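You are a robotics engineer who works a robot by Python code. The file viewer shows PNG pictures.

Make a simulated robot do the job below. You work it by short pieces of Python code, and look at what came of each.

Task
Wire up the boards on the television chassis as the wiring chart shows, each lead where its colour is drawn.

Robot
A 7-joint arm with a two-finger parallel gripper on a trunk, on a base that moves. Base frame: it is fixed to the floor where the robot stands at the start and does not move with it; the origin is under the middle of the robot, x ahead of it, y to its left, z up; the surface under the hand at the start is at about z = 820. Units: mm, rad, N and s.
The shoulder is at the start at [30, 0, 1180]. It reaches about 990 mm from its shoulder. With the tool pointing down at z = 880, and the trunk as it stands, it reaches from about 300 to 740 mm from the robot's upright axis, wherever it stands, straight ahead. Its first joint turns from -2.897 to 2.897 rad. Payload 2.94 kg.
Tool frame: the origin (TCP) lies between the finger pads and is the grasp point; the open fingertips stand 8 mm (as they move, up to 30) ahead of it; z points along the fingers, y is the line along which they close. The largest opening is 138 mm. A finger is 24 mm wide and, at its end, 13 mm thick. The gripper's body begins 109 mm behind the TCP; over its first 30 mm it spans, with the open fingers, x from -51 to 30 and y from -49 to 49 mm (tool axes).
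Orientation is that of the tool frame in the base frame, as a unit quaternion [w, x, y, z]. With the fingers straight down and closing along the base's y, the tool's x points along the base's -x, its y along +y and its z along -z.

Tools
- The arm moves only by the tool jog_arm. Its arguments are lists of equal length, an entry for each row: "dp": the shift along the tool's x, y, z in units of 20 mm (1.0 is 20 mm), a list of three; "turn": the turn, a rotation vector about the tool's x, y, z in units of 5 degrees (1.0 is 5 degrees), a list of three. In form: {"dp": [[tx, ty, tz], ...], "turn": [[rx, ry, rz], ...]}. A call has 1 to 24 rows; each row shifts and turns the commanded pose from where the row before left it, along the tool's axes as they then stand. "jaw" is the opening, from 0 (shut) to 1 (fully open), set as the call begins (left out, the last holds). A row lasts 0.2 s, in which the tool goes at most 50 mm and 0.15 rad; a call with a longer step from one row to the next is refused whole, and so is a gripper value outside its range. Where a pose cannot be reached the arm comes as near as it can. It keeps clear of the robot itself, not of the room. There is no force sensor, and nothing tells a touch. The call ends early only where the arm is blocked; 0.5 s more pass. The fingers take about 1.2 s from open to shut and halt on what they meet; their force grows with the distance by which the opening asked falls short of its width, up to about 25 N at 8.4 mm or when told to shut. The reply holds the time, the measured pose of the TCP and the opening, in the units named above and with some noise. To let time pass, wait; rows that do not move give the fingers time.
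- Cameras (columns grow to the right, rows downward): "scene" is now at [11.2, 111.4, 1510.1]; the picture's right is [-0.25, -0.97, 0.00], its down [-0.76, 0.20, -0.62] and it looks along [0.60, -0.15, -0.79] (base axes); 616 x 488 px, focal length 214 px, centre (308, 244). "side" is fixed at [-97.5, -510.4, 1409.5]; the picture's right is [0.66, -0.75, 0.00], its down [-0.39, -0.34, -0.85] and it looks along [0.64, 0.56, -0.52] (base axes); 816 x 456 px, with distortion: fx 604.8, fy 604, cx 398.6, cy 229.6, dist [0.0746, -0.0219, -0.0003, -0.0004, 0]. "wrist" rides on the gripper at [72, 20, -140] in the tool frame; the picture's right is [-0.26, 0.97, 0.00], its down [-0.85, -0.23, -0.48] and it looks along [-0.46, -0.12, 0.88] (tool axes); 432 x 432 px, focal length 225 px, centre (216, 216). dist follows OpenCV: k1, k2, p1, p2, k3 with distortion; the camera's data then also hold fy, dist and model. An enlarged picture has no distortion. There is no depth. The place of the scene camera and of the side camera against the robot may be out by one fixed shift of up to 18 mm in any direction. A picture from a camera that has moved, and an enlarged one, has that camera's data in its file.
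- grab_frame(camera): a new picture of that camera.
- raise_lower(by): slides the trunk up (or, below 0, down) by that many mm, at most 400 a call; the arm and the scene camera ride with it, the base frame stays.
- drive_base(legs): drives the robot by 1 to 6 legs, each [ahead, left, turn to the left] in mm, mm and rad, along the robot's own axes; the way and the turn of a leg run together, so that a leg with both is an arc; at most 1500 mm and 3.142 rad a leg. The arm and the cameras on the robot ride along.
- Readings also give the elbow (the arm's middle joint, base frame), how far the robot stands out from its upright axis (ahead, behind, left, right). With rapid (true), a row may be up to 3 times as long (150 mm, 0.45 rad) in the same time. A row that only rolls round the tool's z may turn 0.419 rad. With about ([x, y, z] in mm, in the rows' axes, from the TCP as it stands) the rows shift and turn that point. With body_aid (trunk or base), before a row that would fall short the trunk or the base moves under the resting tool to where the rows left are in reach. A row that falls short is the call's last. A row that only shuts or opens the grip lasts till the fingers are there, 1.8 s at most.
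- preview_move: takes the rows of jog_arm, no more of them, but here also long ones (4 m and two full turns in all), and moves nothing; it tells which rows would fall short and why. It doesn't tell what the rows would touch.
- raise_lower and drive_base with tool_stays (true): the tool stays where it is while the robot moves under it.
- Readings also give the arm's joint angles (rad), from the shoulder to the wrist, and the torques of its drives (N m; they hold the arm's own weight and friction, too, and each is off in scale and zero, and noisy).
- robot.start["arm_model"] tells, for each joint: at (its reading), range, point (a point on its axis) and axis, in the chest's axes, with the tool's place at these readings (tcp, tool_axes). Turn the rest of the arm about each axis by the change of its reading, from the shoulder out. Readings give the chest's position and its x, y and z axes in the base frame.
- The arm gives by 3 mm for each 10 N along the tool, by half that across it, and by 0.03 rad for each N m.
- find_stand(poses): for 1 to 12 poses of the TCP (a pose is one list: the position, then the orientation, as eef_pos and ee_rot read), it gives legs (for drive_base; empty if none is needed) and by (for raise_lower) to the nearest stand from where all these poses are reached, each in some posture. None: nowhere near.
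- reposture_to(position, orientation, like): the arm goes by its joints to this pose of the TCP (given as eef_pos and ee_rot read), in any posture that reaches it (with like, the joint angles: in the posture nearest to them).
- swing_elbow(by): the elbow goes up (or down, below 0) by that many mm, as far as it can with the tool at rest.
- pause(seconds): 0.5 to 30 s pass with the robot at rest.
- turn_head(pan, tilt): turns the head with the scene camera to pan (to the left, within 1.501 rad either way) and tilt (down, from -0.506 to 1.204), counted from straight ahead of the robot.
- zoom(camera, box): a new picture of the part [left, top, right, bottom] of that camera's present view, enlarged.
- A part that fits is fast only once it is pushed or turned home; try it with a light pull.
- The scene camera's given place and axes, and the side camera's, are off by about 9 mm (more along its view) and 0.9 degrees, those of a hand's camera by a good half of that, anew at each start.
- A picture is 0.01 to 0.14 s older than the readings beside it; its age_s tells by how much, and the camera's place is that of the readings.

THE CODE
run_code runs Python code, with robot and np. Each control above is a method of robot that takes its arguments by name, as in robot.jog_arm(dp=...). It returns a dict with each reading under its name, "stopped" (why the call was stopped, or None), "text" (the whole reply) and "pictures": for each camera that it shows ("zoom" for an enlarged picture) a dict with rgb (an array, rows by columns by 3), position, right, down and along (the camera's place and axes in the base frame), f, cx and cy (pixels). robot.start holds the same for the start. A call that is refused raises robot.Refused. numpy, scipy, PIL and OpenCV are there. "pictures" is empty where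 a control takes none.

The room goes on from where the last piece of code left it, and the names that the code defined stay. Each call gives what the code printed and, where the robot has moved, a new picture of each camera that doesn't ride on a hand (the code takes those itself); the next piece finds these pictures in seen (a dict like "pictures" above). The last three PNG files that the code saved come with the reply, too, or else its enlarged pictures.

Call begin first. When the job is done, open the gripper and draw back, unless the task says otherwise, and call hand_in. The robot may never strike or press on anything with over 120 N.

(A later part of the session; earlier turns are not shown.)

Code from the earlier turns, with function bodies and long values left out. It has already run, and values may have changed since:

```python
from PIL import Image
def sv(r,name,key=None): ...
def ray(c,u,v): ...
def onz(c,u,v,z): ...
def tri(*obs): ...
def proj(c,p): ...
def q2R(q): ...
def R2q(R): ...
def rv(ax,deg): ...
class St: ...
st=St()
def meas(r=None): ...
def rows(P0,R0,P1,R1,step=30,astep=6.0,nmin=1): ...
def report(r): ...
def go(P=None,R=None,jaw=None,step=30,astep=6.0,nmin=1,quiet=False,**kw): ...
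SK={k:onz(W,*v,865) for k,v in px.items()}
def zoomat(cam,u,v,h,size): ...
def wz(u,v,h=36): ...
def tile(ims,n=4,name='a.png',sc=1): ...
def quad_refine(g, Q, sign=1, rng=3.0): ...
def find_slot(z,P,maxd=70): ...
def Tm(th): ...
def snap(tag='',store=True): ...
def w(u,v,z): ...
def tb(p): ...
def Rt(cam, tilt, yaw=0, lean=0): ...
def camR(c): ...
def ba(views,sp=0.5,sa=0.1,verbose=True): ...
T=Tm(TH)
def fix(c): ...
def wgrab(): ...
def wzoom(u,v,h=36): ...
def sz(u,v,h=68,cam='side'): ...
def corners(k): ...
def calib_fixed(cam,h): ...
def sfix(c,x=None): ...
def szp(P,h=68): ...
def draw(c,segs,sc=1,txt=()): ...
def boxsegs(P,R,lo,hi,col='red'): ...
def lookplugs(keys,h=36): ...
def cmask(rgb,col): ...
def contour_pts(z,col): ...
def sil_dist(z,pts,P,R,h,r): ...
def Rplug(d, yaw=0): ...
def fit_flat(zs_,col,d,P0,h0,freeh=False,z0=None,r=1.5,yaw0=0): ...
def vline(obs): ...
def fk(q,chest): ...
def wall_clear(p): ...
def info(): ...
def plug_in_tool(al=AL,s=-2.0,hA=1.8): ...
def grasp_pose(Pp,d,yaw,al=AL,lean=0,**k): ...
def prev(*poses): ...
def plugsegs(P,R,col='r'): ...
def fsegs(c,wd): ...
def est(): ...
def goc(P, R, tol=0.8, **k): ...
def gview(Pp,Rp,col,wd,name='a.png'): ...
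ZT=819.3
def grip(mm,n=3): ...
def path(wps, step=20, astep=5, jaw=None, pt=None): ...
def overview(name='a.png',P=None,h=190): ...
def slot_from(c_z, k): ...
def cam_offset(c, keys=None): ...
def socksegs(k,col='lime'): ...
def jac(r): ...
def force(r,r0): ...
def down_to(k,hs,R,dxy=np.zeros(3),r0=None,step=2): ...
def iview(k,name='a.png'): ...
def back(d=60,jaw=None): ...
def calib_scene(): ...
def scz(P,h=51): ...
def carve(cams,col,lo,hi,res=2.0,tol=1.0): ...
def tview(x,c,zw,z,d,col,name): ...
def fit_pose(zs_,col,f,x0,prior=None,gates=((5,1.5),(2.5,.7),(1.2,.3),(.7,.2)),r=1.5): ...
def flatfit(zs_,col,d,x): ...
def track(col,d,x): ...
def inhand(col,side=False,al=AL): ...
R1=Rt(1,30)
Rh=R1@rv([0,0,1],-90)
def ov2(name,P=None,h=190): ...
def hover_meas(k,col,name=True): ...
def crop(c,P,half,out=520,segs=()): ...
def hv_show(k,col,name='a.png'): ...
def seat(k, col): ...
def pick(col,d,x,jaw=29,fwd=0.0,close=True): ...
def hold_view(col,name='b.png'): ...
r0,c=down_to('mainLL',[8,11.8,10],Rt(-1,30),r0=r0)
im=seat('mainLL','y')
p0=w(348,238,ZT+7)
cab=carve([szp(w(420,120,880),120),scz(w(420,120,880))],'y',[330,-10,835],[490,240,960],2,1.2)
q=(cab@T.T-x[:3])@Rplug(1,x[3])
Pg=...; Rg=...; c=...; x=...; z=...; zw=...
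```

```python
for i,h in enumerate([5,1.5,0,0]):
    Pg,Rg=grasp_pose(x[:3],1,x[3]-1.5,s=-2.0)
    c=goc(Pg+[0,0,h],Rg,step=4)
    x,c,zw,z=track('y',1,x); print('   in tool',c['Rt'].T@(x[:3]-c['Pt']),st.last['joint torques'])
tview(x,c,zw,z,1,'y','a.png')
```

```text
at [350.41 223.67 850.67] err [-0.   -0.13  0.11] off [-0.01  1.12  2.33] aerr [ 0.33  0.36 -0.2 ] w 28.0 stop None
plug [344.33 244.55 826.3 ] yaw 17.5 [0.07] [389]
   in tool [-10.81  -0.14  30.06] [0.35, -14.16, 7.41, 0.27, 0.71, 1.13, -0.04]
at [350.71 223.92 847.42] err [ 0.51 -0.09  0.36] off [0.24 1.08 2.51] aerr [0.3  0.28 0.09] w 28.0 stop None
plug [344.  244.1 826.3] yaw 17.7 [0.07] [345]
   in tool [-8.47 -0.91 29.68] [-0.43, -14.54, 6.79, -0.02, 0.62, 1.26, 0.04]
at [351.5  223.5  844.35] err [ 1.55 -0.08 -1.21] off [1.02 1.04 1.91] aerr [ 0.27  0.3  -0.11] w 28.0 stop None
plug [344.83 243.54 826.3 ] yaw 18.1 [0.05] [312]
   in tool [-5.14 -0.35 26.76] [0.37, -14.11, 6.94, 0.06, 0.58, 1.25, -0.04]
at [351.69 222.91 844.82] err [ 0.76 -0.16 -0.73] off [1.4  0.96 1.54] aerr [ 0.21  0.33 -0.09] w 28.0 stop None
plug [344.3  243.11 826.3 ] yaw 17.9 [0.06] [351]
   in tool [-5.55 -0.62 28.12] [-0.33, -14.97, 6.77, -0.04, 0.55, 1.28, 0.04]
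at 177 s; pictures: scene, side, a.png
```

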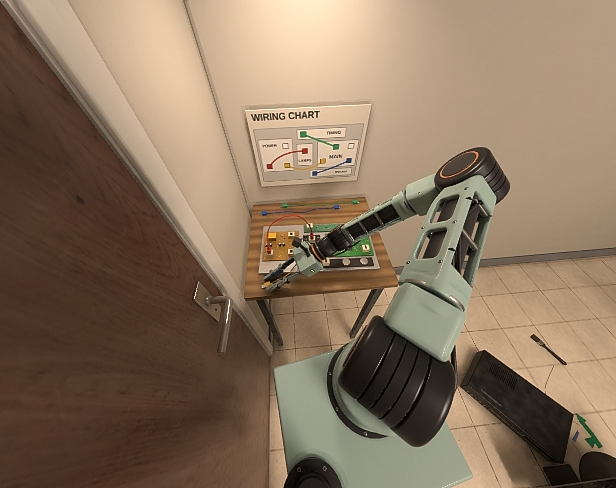

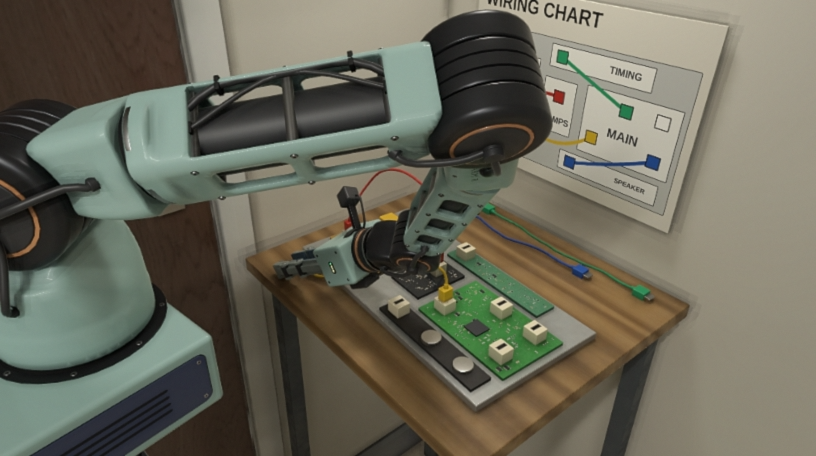

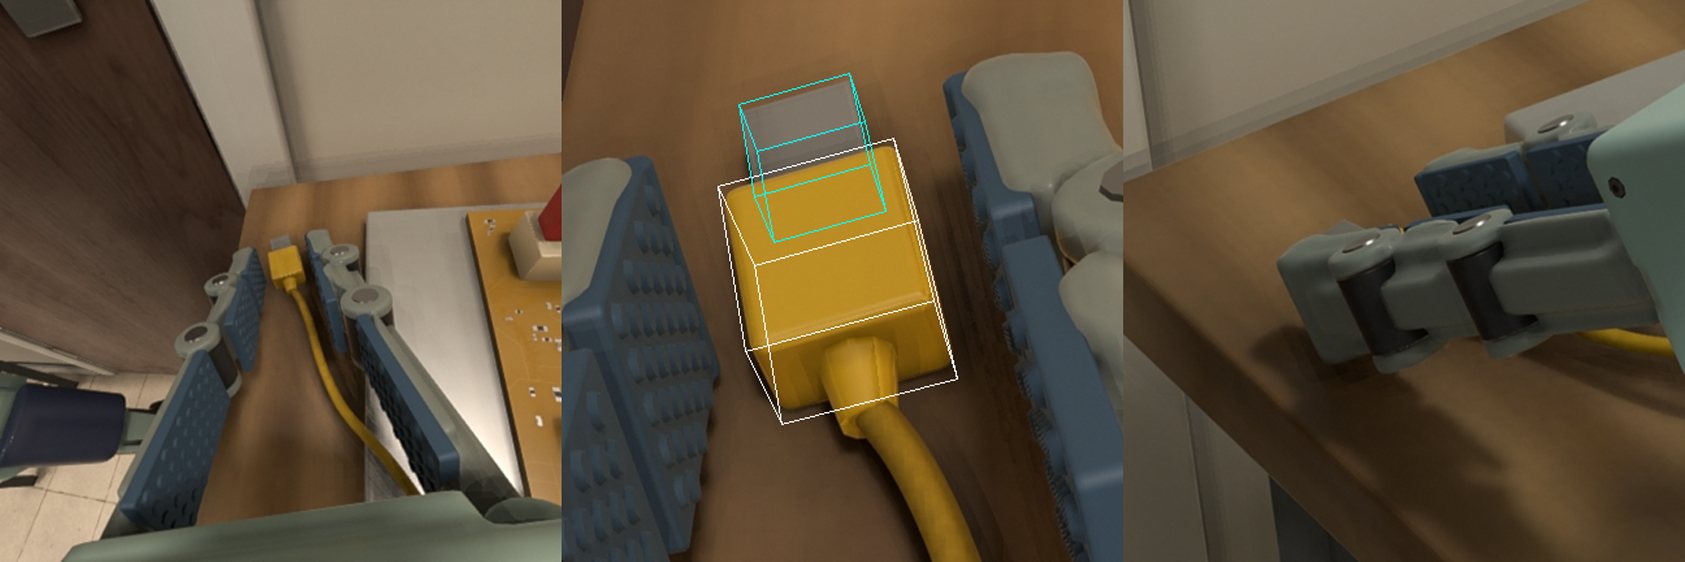

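```python
grip(17.5); grip(0); st.cp,st.Rp=plug_in_tool()
c=path([(x[:3]+T@[4,-10,25],Rg)],step=6); hold_view('y','a.png')
path([(w(365,205,900),Rt(1,48,10)),(w(385,185,960),R1)]); info()
path([(w(395,175,970),Rh)]); info(); ov2('b.png',w(440,130,920))
path([(w(420,161,950),Rt(-1,30))]); info(); ov2('c.png',w(440,130,920))
```

```text
width 17.9 None
width 17.9 None
pt [346.97 233.02 851.7 ] dev [-1.28 -0.17  0.29] aerr [ 0.21  0.27 -0.11] w 17.9 tq [0.16, -14.6, 6.78, -0.36, 0.6, 1.27, -0.05]
pt [384.64 185.11 960.31] dev [-0.22  0.06  0.29] aerr [ 0.11  0.38 -0.26] w 17.9 tq [0.16, -10.35, 3.13, -5.54, 0.5, 0.38, -0.04]
q [0.77, 0.436, 0.735, 2.272, 0.482, 0.522, 1.279] wrist [ 386.31   40.33 1225.3 ] clear(back,left) wrist [396.1  283.84] elbow [598.22 380.79] chest z 1181.4
pt [394.69 174.48 970.51] dev [-0.18 -0.62  0.49] aerr [0.19 0.25 0.11] w 17.9 tq [0.02, -9.5, 4.97, -4.83, 0.62, -0.04, 0.02]
q [1.103, 0.611, 1.103, 2.262, -0.028, 0.513, 0.136] wrist [ 389.77   23.54 1231.32] clear(back,left) wrist [393.58 300.8 ] elbow [601.61 458.99] chest z 1181.9
pt [419.29 161.15 951.22] dev [-0.66  0.26  1.33] aerr [-0.31  0.27 -0.15] w 17.9 tq [0.27, -12.2, 7.51, -3.4, 0.44, -0.52, 0.05]
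q [1.213, 0.97, 1.285, 2.169, -0.684, 0.653, -0.929] wrist [ 420.56    6.05 1210.1 ] clear(back,left) wrist [363.77 319.83] elbow [576.98 545.88] chest z 1181.8
at 190 s; pictures: scene, side, a.png, b.png, c.png
```

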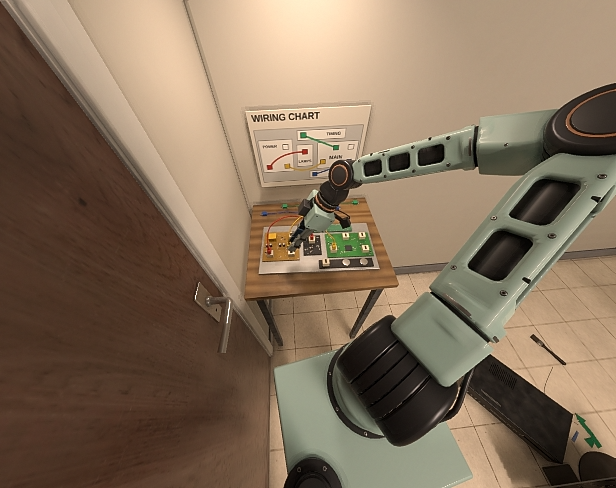

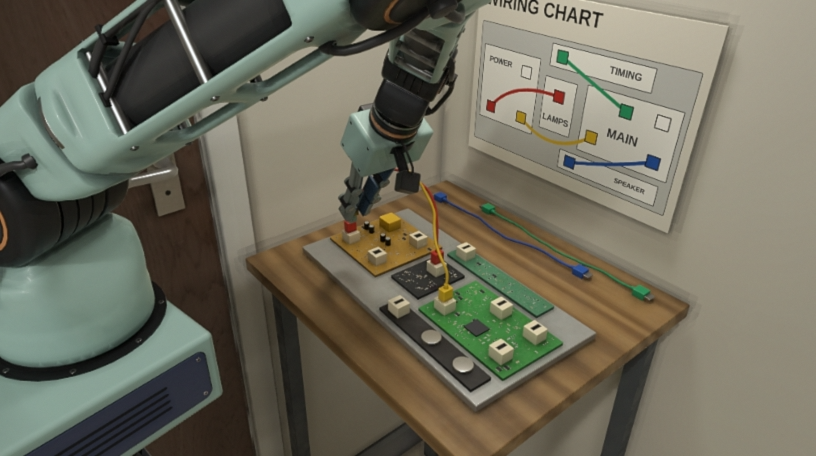

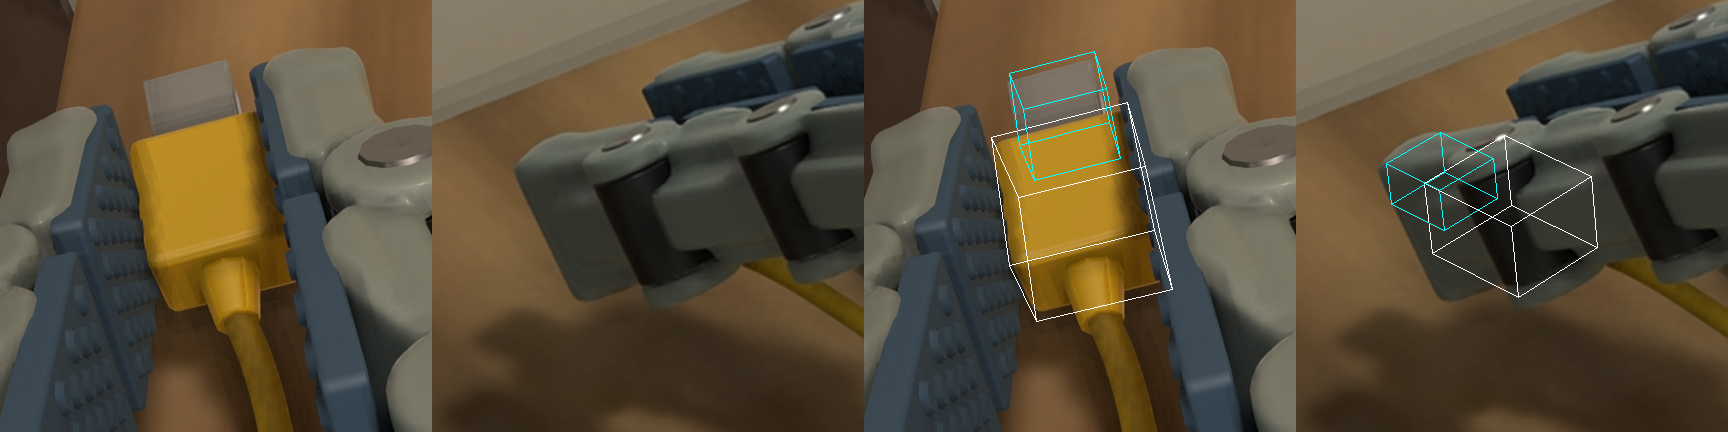

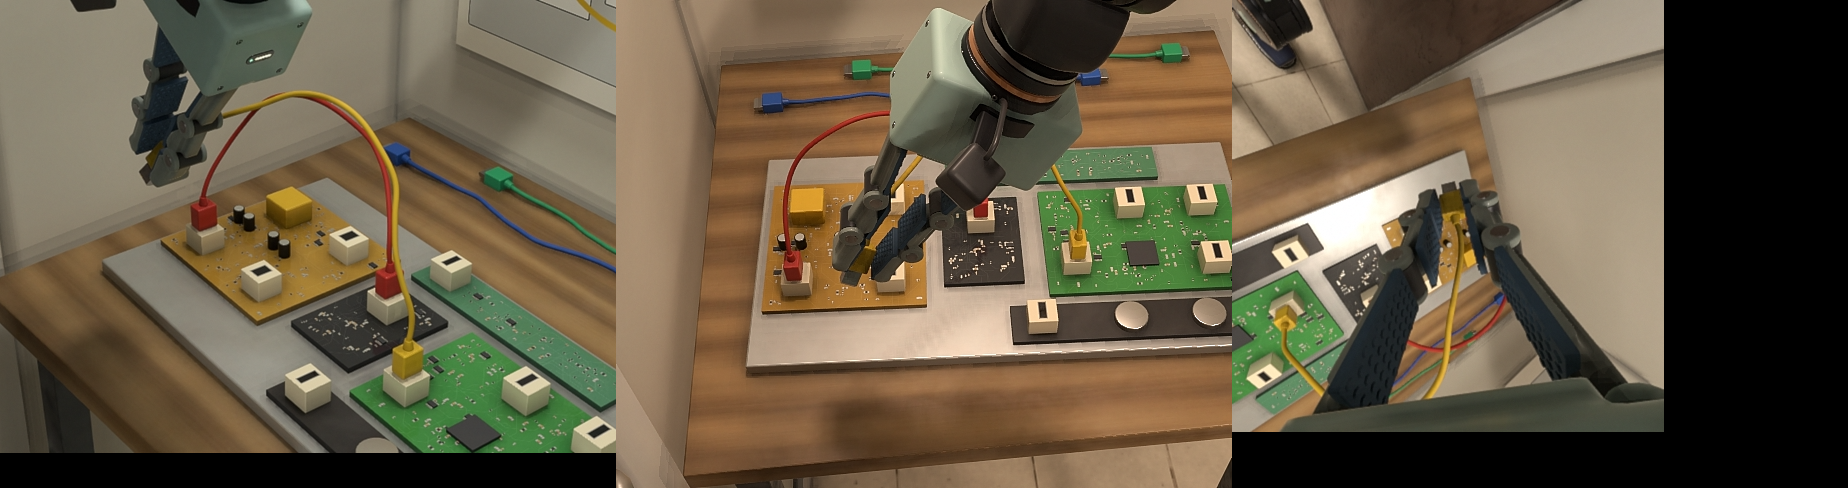

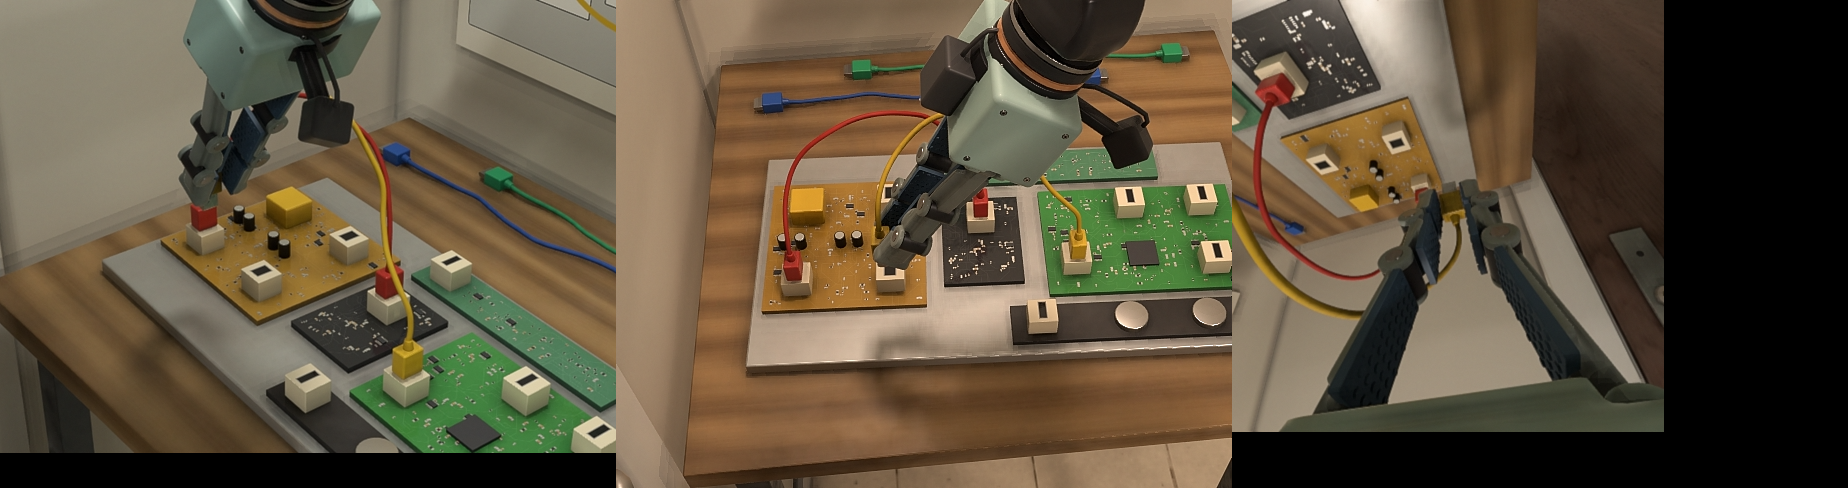

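```python
path([(w(435,161,905),Rt(-1,30)),(SK['powR']+[0,0,42],Rt(-1,30))],step=10); st.off=(st.off+st.lastoff)/2
path([(SK['powR']+[0,0,30],Rt(-1,30))],step=8); ov2('b.png',w(470,110,900))
hover_meas('powR','y')
```

```text
pt [462.34 161.51 900.8 ] dev [-1.99  0.32  2.49] aerr [-0.21  0.02 -0.15] w 17.9 tq [-0.27, -14.3, 7.93, -2.91, 0.4, -0.51, 0.03]
pt [463.66 160.36 886.52] dev [-0.67 -0.86  0.18] aerr [-0.14 -0.03 -0.09] w 17.9 tq [-0.77, -14.38, 8.22, -3.07, 0.45, -0.49, 0.05]
sockets ['powU'] shift [0.07 0.52 0.74] [ 0.02 -0.01 -0.01] res 0.2
wrist fit [-0.15 -0.01  0.15  0.19] [0.11] [237]
plug-socket [-1.18 -1.09 30.42] axis [  0.04  -0.12 -57.3 ] wide [-57.3    0.1   -0.04]
at 194 s; pictures: scene, side, b.png, a.png
```

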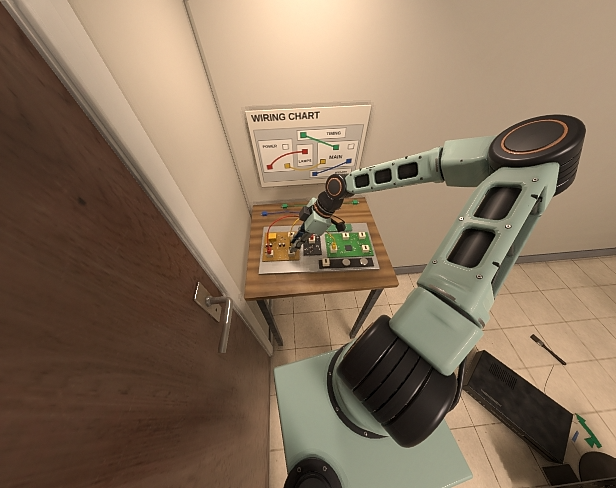

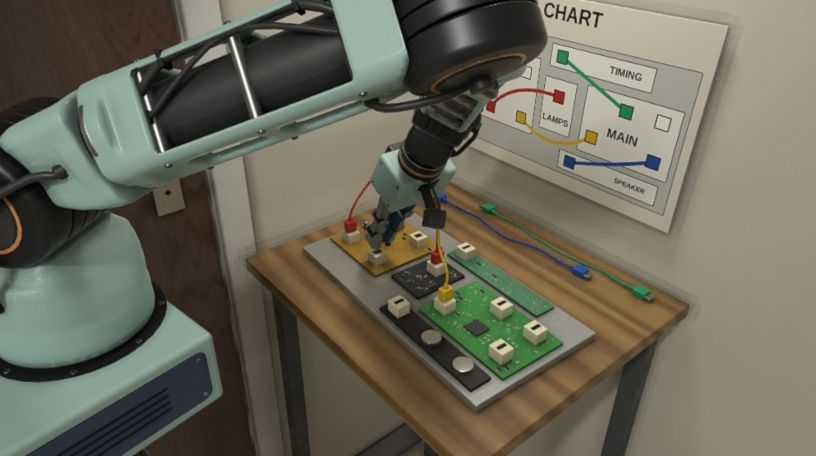

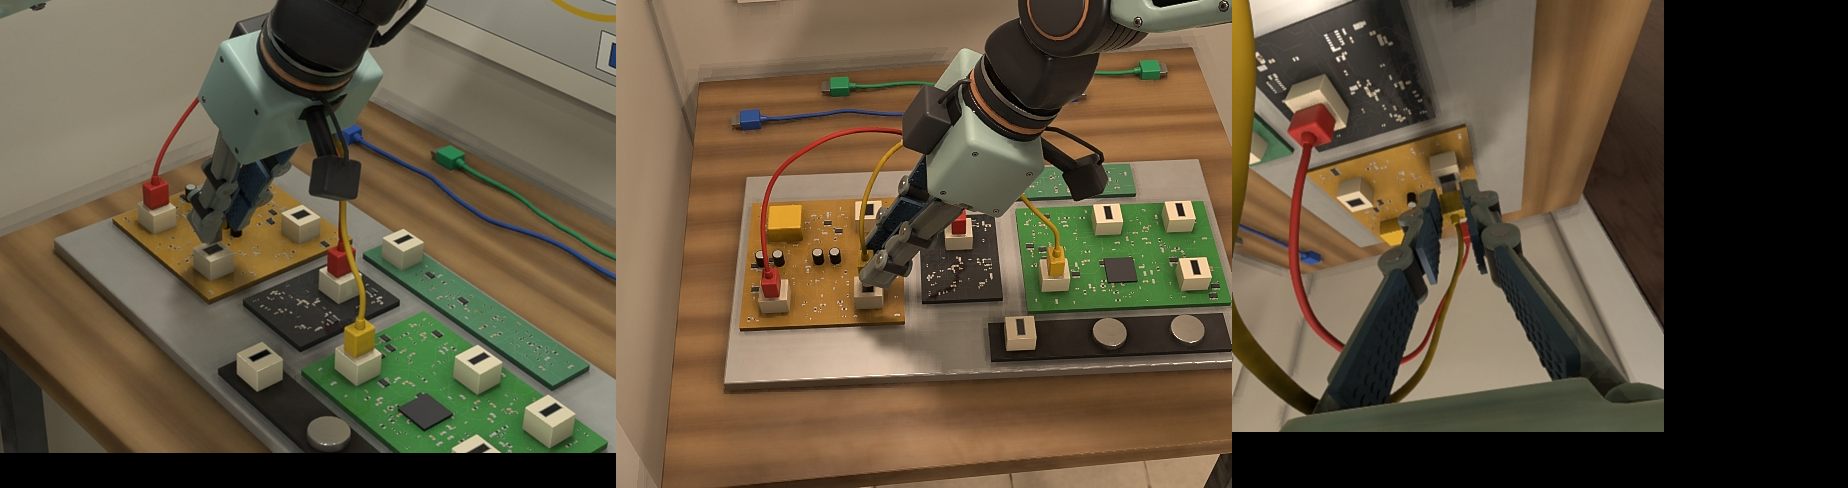

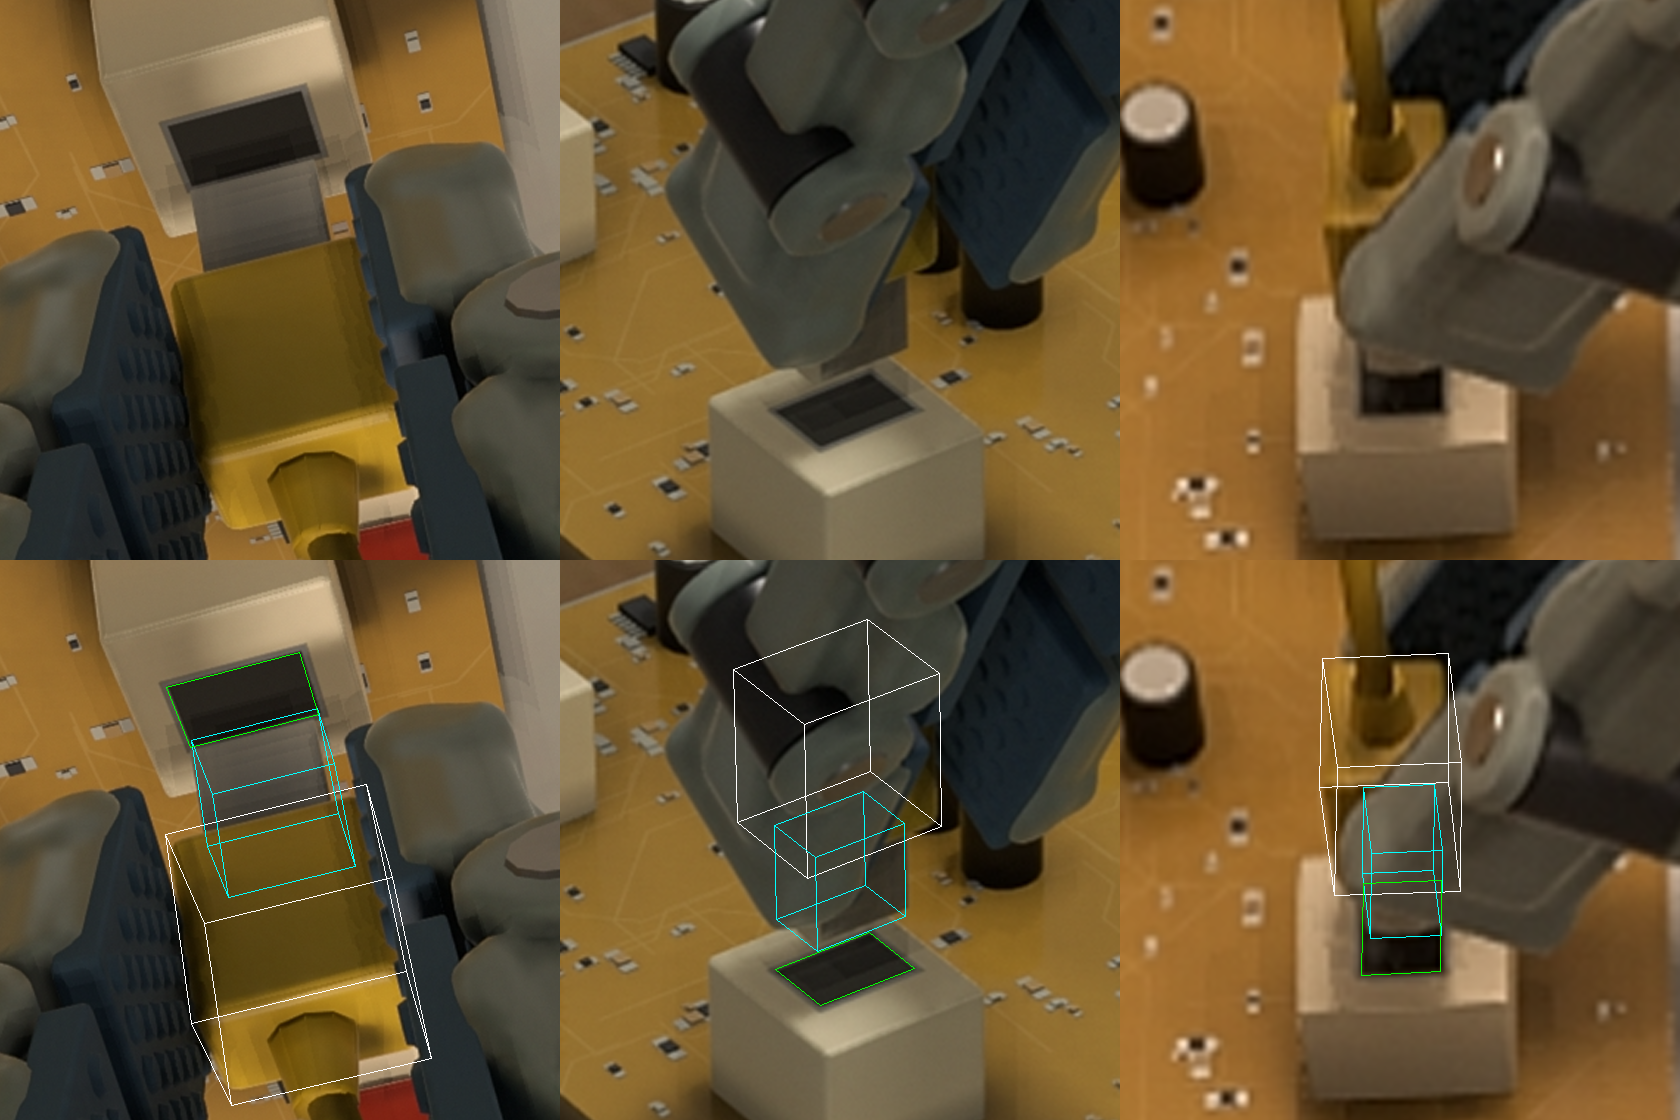

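```python
dxy=T@[1.0,0.8,0]
r0,c=down_to('powR',[26,22,18,15],Rt(-1,30),dxy); iview('powR','a.png')
hnow=((c['Pt']+meas()[0])/2+c['Rt']@st.cp-SK['powR'])[2]
if hnow<19:
    r0,c=down_to('powR',[11,8,6,4,2],Rt(-1,30),dxy,r0=r0); iview('powR','b.png')
```

```text
h 26 pt [464.19 162.32 881.87] dev [-1.08  0.33 -0.44] aerr [-0.22  0.12 -0.07] w 17.9 tq [0.16, -14.07, 8.33, -2.28, 0.4, -0.52, 0.0]
     above socket [-0.1   1.05 25.48] F [0. 0. 0.]
h 22 pt [465.2  161.47 878.86] dev [-0.08 -0.54  0.53] aerr [-0.16  0.15 -0.12] w 17.9 tq [-0.22, -14.21, 8.41, -2.55, 0.44, -0.45, 0.04]
     above socket [ 0.91  0.2  22.47] F [ 0.01  0.31 -0.52]
h 18 pt [464.28 161.01 876.25] dev [-0.87 -1.05  1.88] aerr [-0.04  0.34  0.03] w 17.9 tq [0.03, -13.7, 8.16, -3.14, 0.27, -0.62, -0.04]
     above socket [-0.01 -0.26 19.86] F [-1.14  0.19  0.79]
h 15 pt [464.84 160.66 873.35] dev [-0.33 -1.39  1.98] aerr [-0.05  0.24  0.08] w 17.9 tq [-1.15, -14.18, 8.05, -2.94, 0.33, -0.84, 0.02]
     above socket [ 0.55 -0.61 16.96] F [-1.57 -1.46  2.33]
h 11 pt [465.45 161.19 871.51] dev [ 0.27 -0.95  4.05] aerr [0.18 0.25 0.04] w 17.9 tq [0.19, -12.58, 5.73, -2.66, -0.24, -0.53, -0.02]
     above socket [ 1.16 -0.08 15.12] F [-2.22 -1.28  8.52]
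h 8 pt [465.3  160.95 869.16] dev [ 0.05 -1.17  4.72] aerr [ 0.14  0.13 -0.01] w 17.9 tq [-1.4, -12.68, 6.1, -2.8, -0.16, -0.79, 0.06]
     above socket [ 1.01 -0.32 12.77] F [-2.9  -3.04  9.54]
h 6 pt [464.93 161.05 867.16] dev [-0.34 -1.11  4.69] aerr [ 0.23  0.09 -0.05] w 17.9 tq [-1.27, -12.25, 5.85, -2.32, 0.01, -0.3, 0.03]
     above socket [ 0.65 -0.22 10.77] F [-1.35 -2.13  8.7 ]
h 4 pt [464.18 161.38 866.56] dev [-0.97 -0.8   6.08] aerr [0.29 0.29 0.11] w 17.9 tq [-1.13, -11.23, 4.14, -2.7, -0.4, -0.47, -0.07]
     above socket [-0.11  0.11 10.17] F [-3.2  -3.28 14.52]
h 2 pt [464.2  161.39 866.46] dev [-0.99 -0.82  7.94] aerr [0.38 0.21 0.06] w 17.9 tq [-1.19, -11.33, 3.29, -1.45, -0.56, -0.15, 0.02]
     above socket [-0.09  0.12 10.07] F [-2.08 -3.75 16.8 ]
at 199 s; pictures: scene, side, a.png, b.png
```

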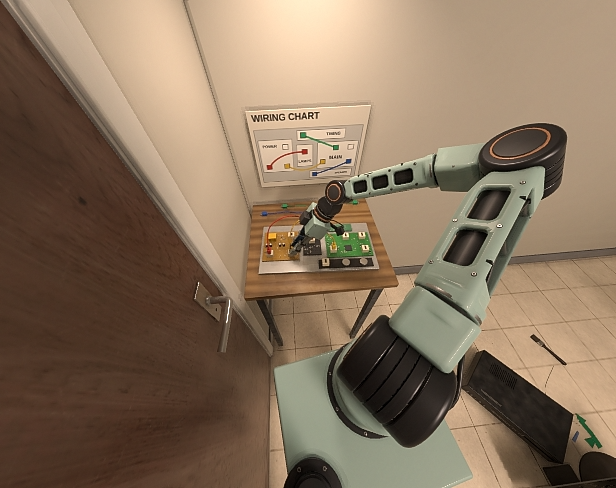

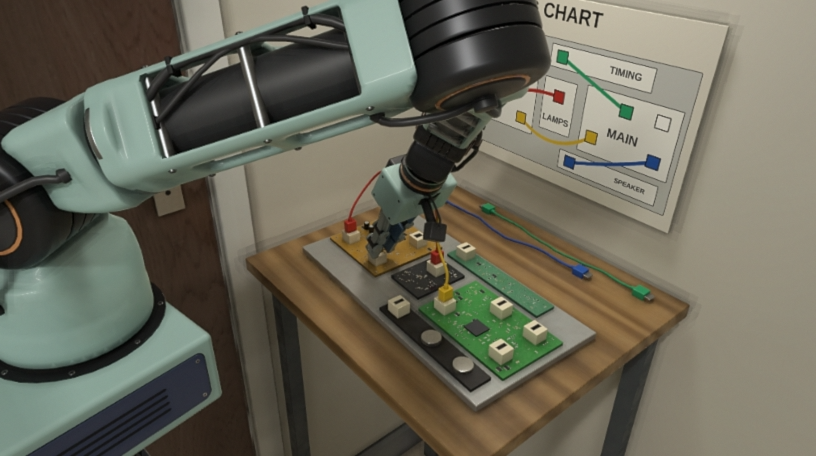

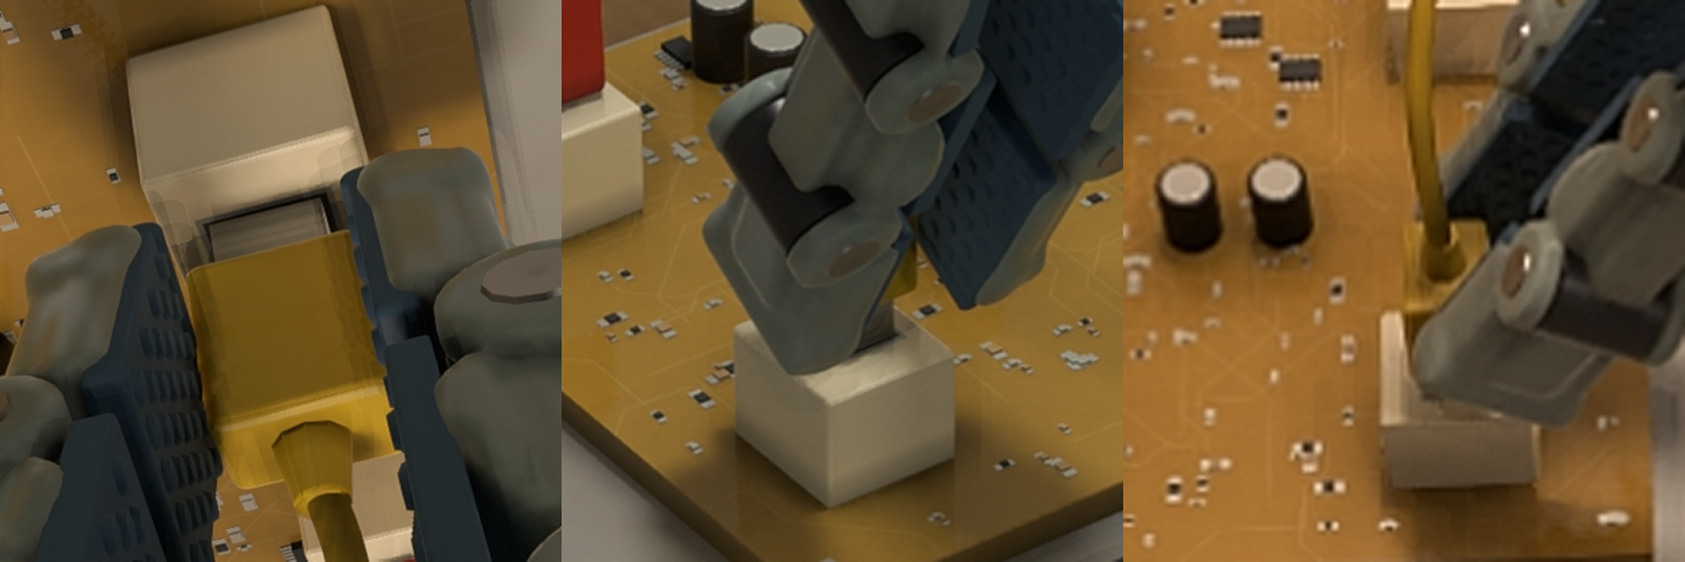

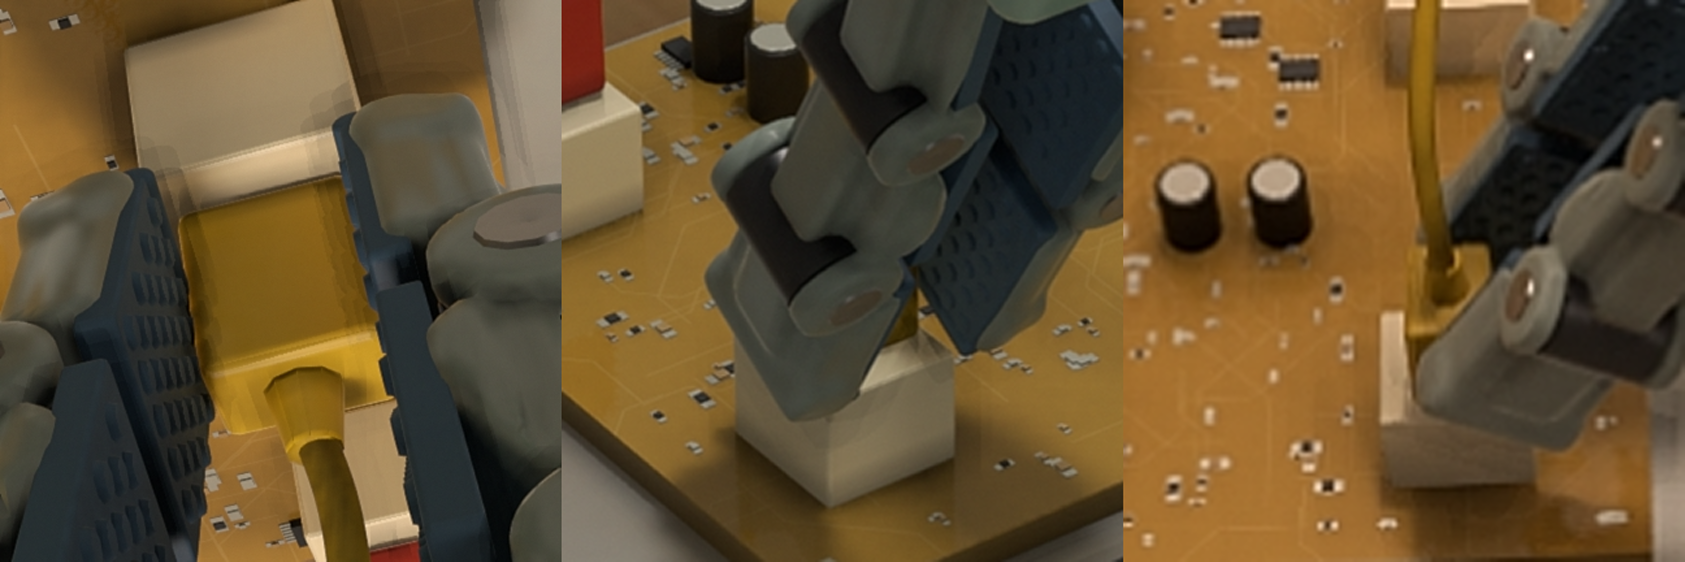

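```python
r0,c=down_to('powR',[8,11.5,10],Rt(-1,30),dxy,r0=r0)
grip(28,4); back(35)
path([(w(420,130,930),Rt(-1,30)),(w(395,90,1000),Rt(-1,20)),(w(395,-40,1060),Rt(-1,0))],step=15); info()
r=robot.swing_elbow(by=150); st.last=r; print(r['text']); info()
ov2('b.png',w(520,80,900))
tile([seat('powL','r'),seat('lamps','r'),seat('powR','y'),seat('mainLL','y')],4,'c.png')
```

```text
h 8 pt [464.73 161.64 867.1 ] dev [-0.49 -0.45  2.7 ] aerr [ 0.05  0.26 -0.09] w 17.9 tq [-1.25, -14.01, 7.4, -1.94, 0.3, -0.52, 0.06]
     above socket [ 0.45  0.37 10.71] F [-0.42 -1.76  3.88]
h 11.5 pt [464.53 161.85 866.66] dev [-0.7  -0.15 -1.17] aerr [-0.19  0.19 -0.04] w 17.9 tq [0.49, -15.71, 9.93, -2.44, 0.77, -0.61, -0.03]
     above socket [ 0.24  0.58 10.27] F [ 1.    1.49 -6.19]
h 10 pt [464.53 161.85 866.75] dev [-0.7  -0.15  0.43] aerr [-0.2   0.18 -0.03] w 17.9 tq [-0.72, -14.05, 8.74, -2.71, 0.6, -0.71, -0.06]
     above socket [ 0.24  0.57 10.36] F [-0.47 -0.75 -0.49]
width 28.2 None
pt [465.33 143.84 897.04] dev [ 0.11 -0.72  0.35] aerr [-0.04  0.17  0.  ] w 28.2 tq [0.26, -13.61, 8.79, -3.06, 0.6, -0.31, -0.02]
pt [ 394.27  -40.71 1060.86] dev [-0.69 -0.71  0.86] aerr [-0.    0.11 -0.12] w 28.2 tq [-0.51, -7.12, 4.98, -6.9, -0.02, 0.12, 0.05]
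q [1.627, 0.585, 1.593, 2.1, -0.648, 1.148, -1.082] wrist [ 395.79  -48.35 1361.81] clear(back,left) wrist [391.58 372.99] elbow [700.81 494.32] chest z 1180.1
time: 209.5
eef_pos: [376.5, -129.5, 1088.0]
ee_rot: [0.0, -0.627, 0.779, 0.002]
grip_width: 28.2
joint angles: [1.248, 0.145, 0.951, 2.101, -0.143, 0.962, -1.573]
joint torques: [0.52, -7.47, 1.48, -7.83, 0.01, 0.18, 0.03]
elbow: [78.0, -59.6, 1534.9]
out of reach, approached as far as the arm can: row 1
trunk travel left (down, up): [-400.0, 54.0]
robot x, y, heading: [-1.0, -2.5, -0.002]
stands out: [430.0, 283.0, 283.0, 283.0]
chest position: [-0.1, -0.6, 1180.7]
chest axes: [[1.0, 0.0, -0.0001], [0.0, 1.0, -0.0003], [0.0001, 0.0003, 1.0]]
head pan, tilt: [-0.253, 0.908]
q [1.248, 0.145, 0.951, 2.101, -0.143, 0.962, -1.573] wrist [ 396.24  -47.89 1361.27] clear(back,left) wrist [391.11 372.56] elbow [697.01 350.9 ] chest z 1180.7
powL centre above socket 10.86 [-0.13  0.08] [0.38] [119]
lamps centre above socket 10.63 [-0.12  0.11] [0.14] [93]
powR centre above socket 10.42 [-0.01  0.  ] [0.16] [140]
mainLL centre above socket 10.33 [-0.06  0.07] [0.23] [152]
at 210 s; pictures: scene, side, b.png, c.png
```

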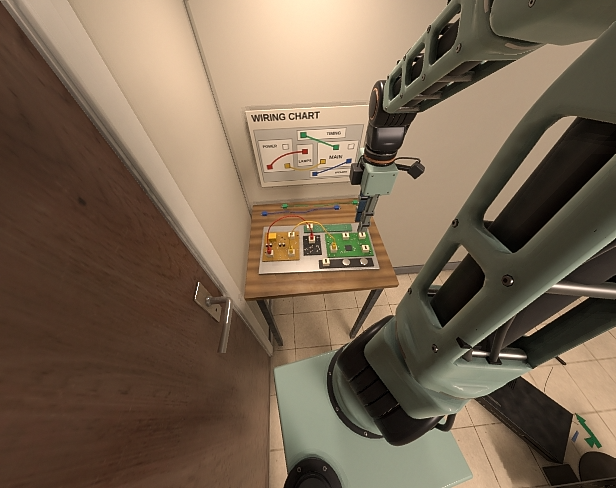

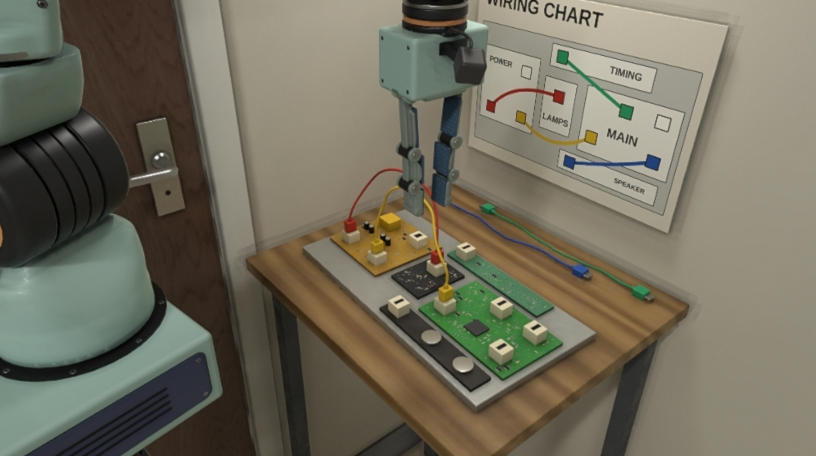

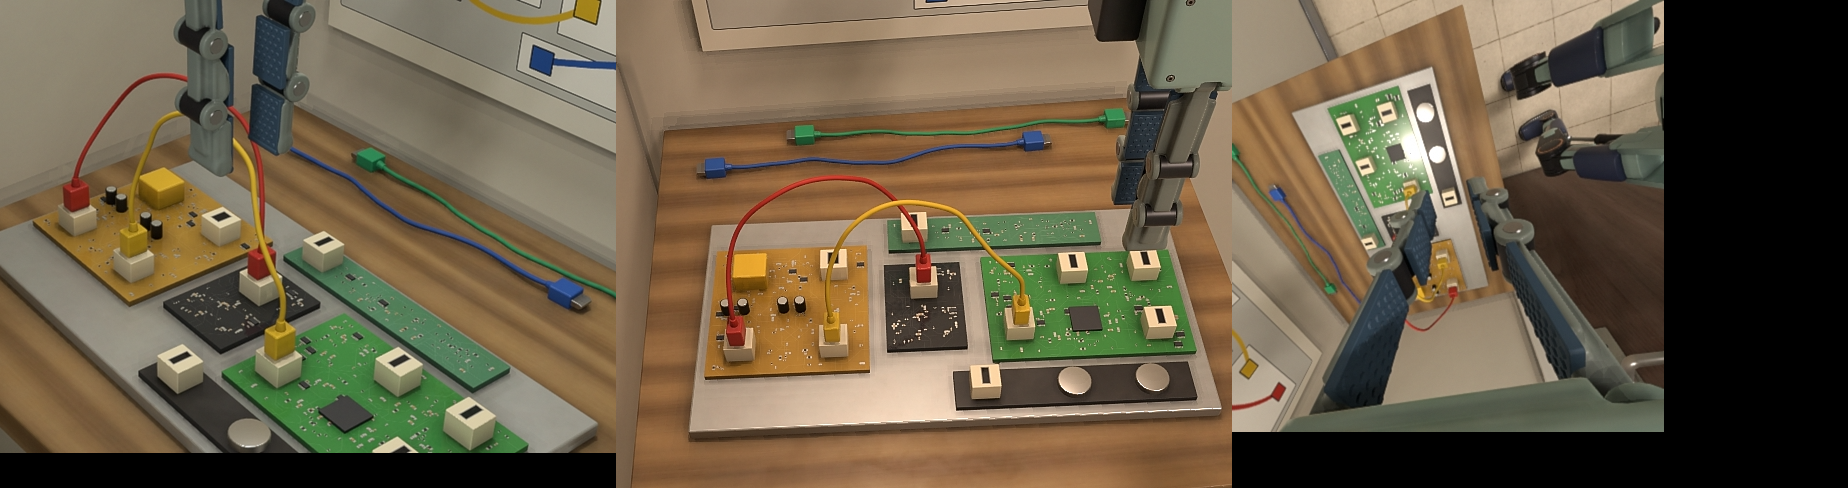

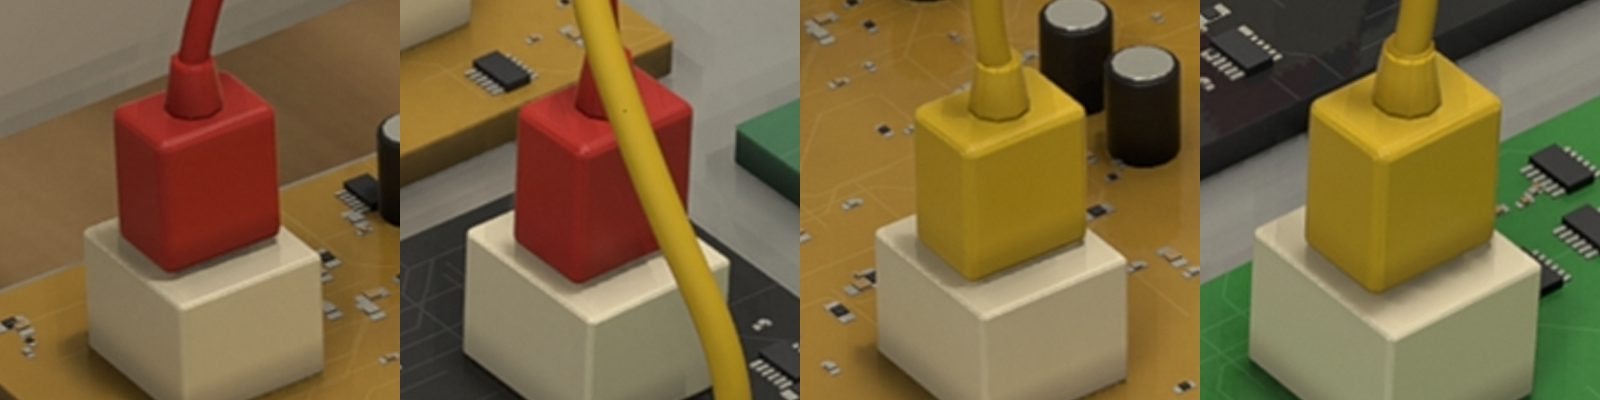

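```python
print(st.P-meas()[0],st.off)
st.off=est()[0]-st.P
go(w(600,-100,1040),Rt(-1,0,8),jaw=28/138); info()
go(w(670,-70,980),Rt(-1,-35,9)); info()
xb=np.r_[w(726.2,-43.8,ZT+7),4.4]
Pg,Rg=grasp_pose(xb[:3],-1,9)
prev((Pg+[0,0,70],Rg),(Pg,Rg))
c=goc(Pg+T@[-20,0,60],Rg); info()
x,c,zw,z=track('b',-1,xb); x=flatfit([zw,z],'b',-1,x); tview(x,c,zw,z,-1,'b','a.png')
Image.fromarray(draw(crop(z,x[:3],100,700),plugsegs(x[:3],Rplug(-1,x[3]),'b'))).save('b.png')
```

```text
[-0.97 -0.52 -2.65] [0.63 1.   2.78]
t 211.6 p [ 566.6 -223.3 1043.1] err [1.63 2.12 3.1 ] aerr [ 0.1   0.4  -0.33] w 28.2 stop None
q [0.831, 0.798, 0.731, 1.34, -0.536, 1.21, -1.552] wrist [ 603.01 -100.7  1315.4 ] clear(back,left) wrist [187.3  435.71] elbow [525.12 453.27] chest z 1180.7
t 213.2 p [ 640.8 -211.   982.3] err [1.05 0.   2.3 ] aerr [ 0.09  0.41 -0.24] w 28.2 stop None
q [0.302, 0.974, 0.387, 1.199, -1.009, 1.243, -1.115] wrist [ 648.54   82.71 1205.89] clear(back,left) wrist [131.5  254.57] elbow [440.63 331.49] chest z 1180.8
2 would fall short: row 2 (row 2: the arm is stretched; short by 8.0 mm and 0.0 rad; the last pose is in reach with the trunk moved by -50.0 mm; with body_aid the robot looks for a place from which the rows are in reach)
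at [702.48 -23.15 905.58] err [-0.38 -0.45  0.02] off [0.18 0.84 2.66] aerr [ 0.28  0.12 -0.22] w 28.2 stop None
q [-0.028, 1.396, 0.169, 0.775, -1.21, 1.456, -0.955] wrist [ 667.22  207.11 1043.68] clear(back,left) wrist [105.85 131.11] elbow [401.69 226.39] chest z 1180.8
plug [724.57 -43.25 826.3 ] yaw 4.6 [0.06] [155]
plug [724.6  -43.25 826.3 ] yaw 4.6 [0.06, 0.17] [160, 67]
at 215 s; pictures: scene, side, a.png, b.png
```

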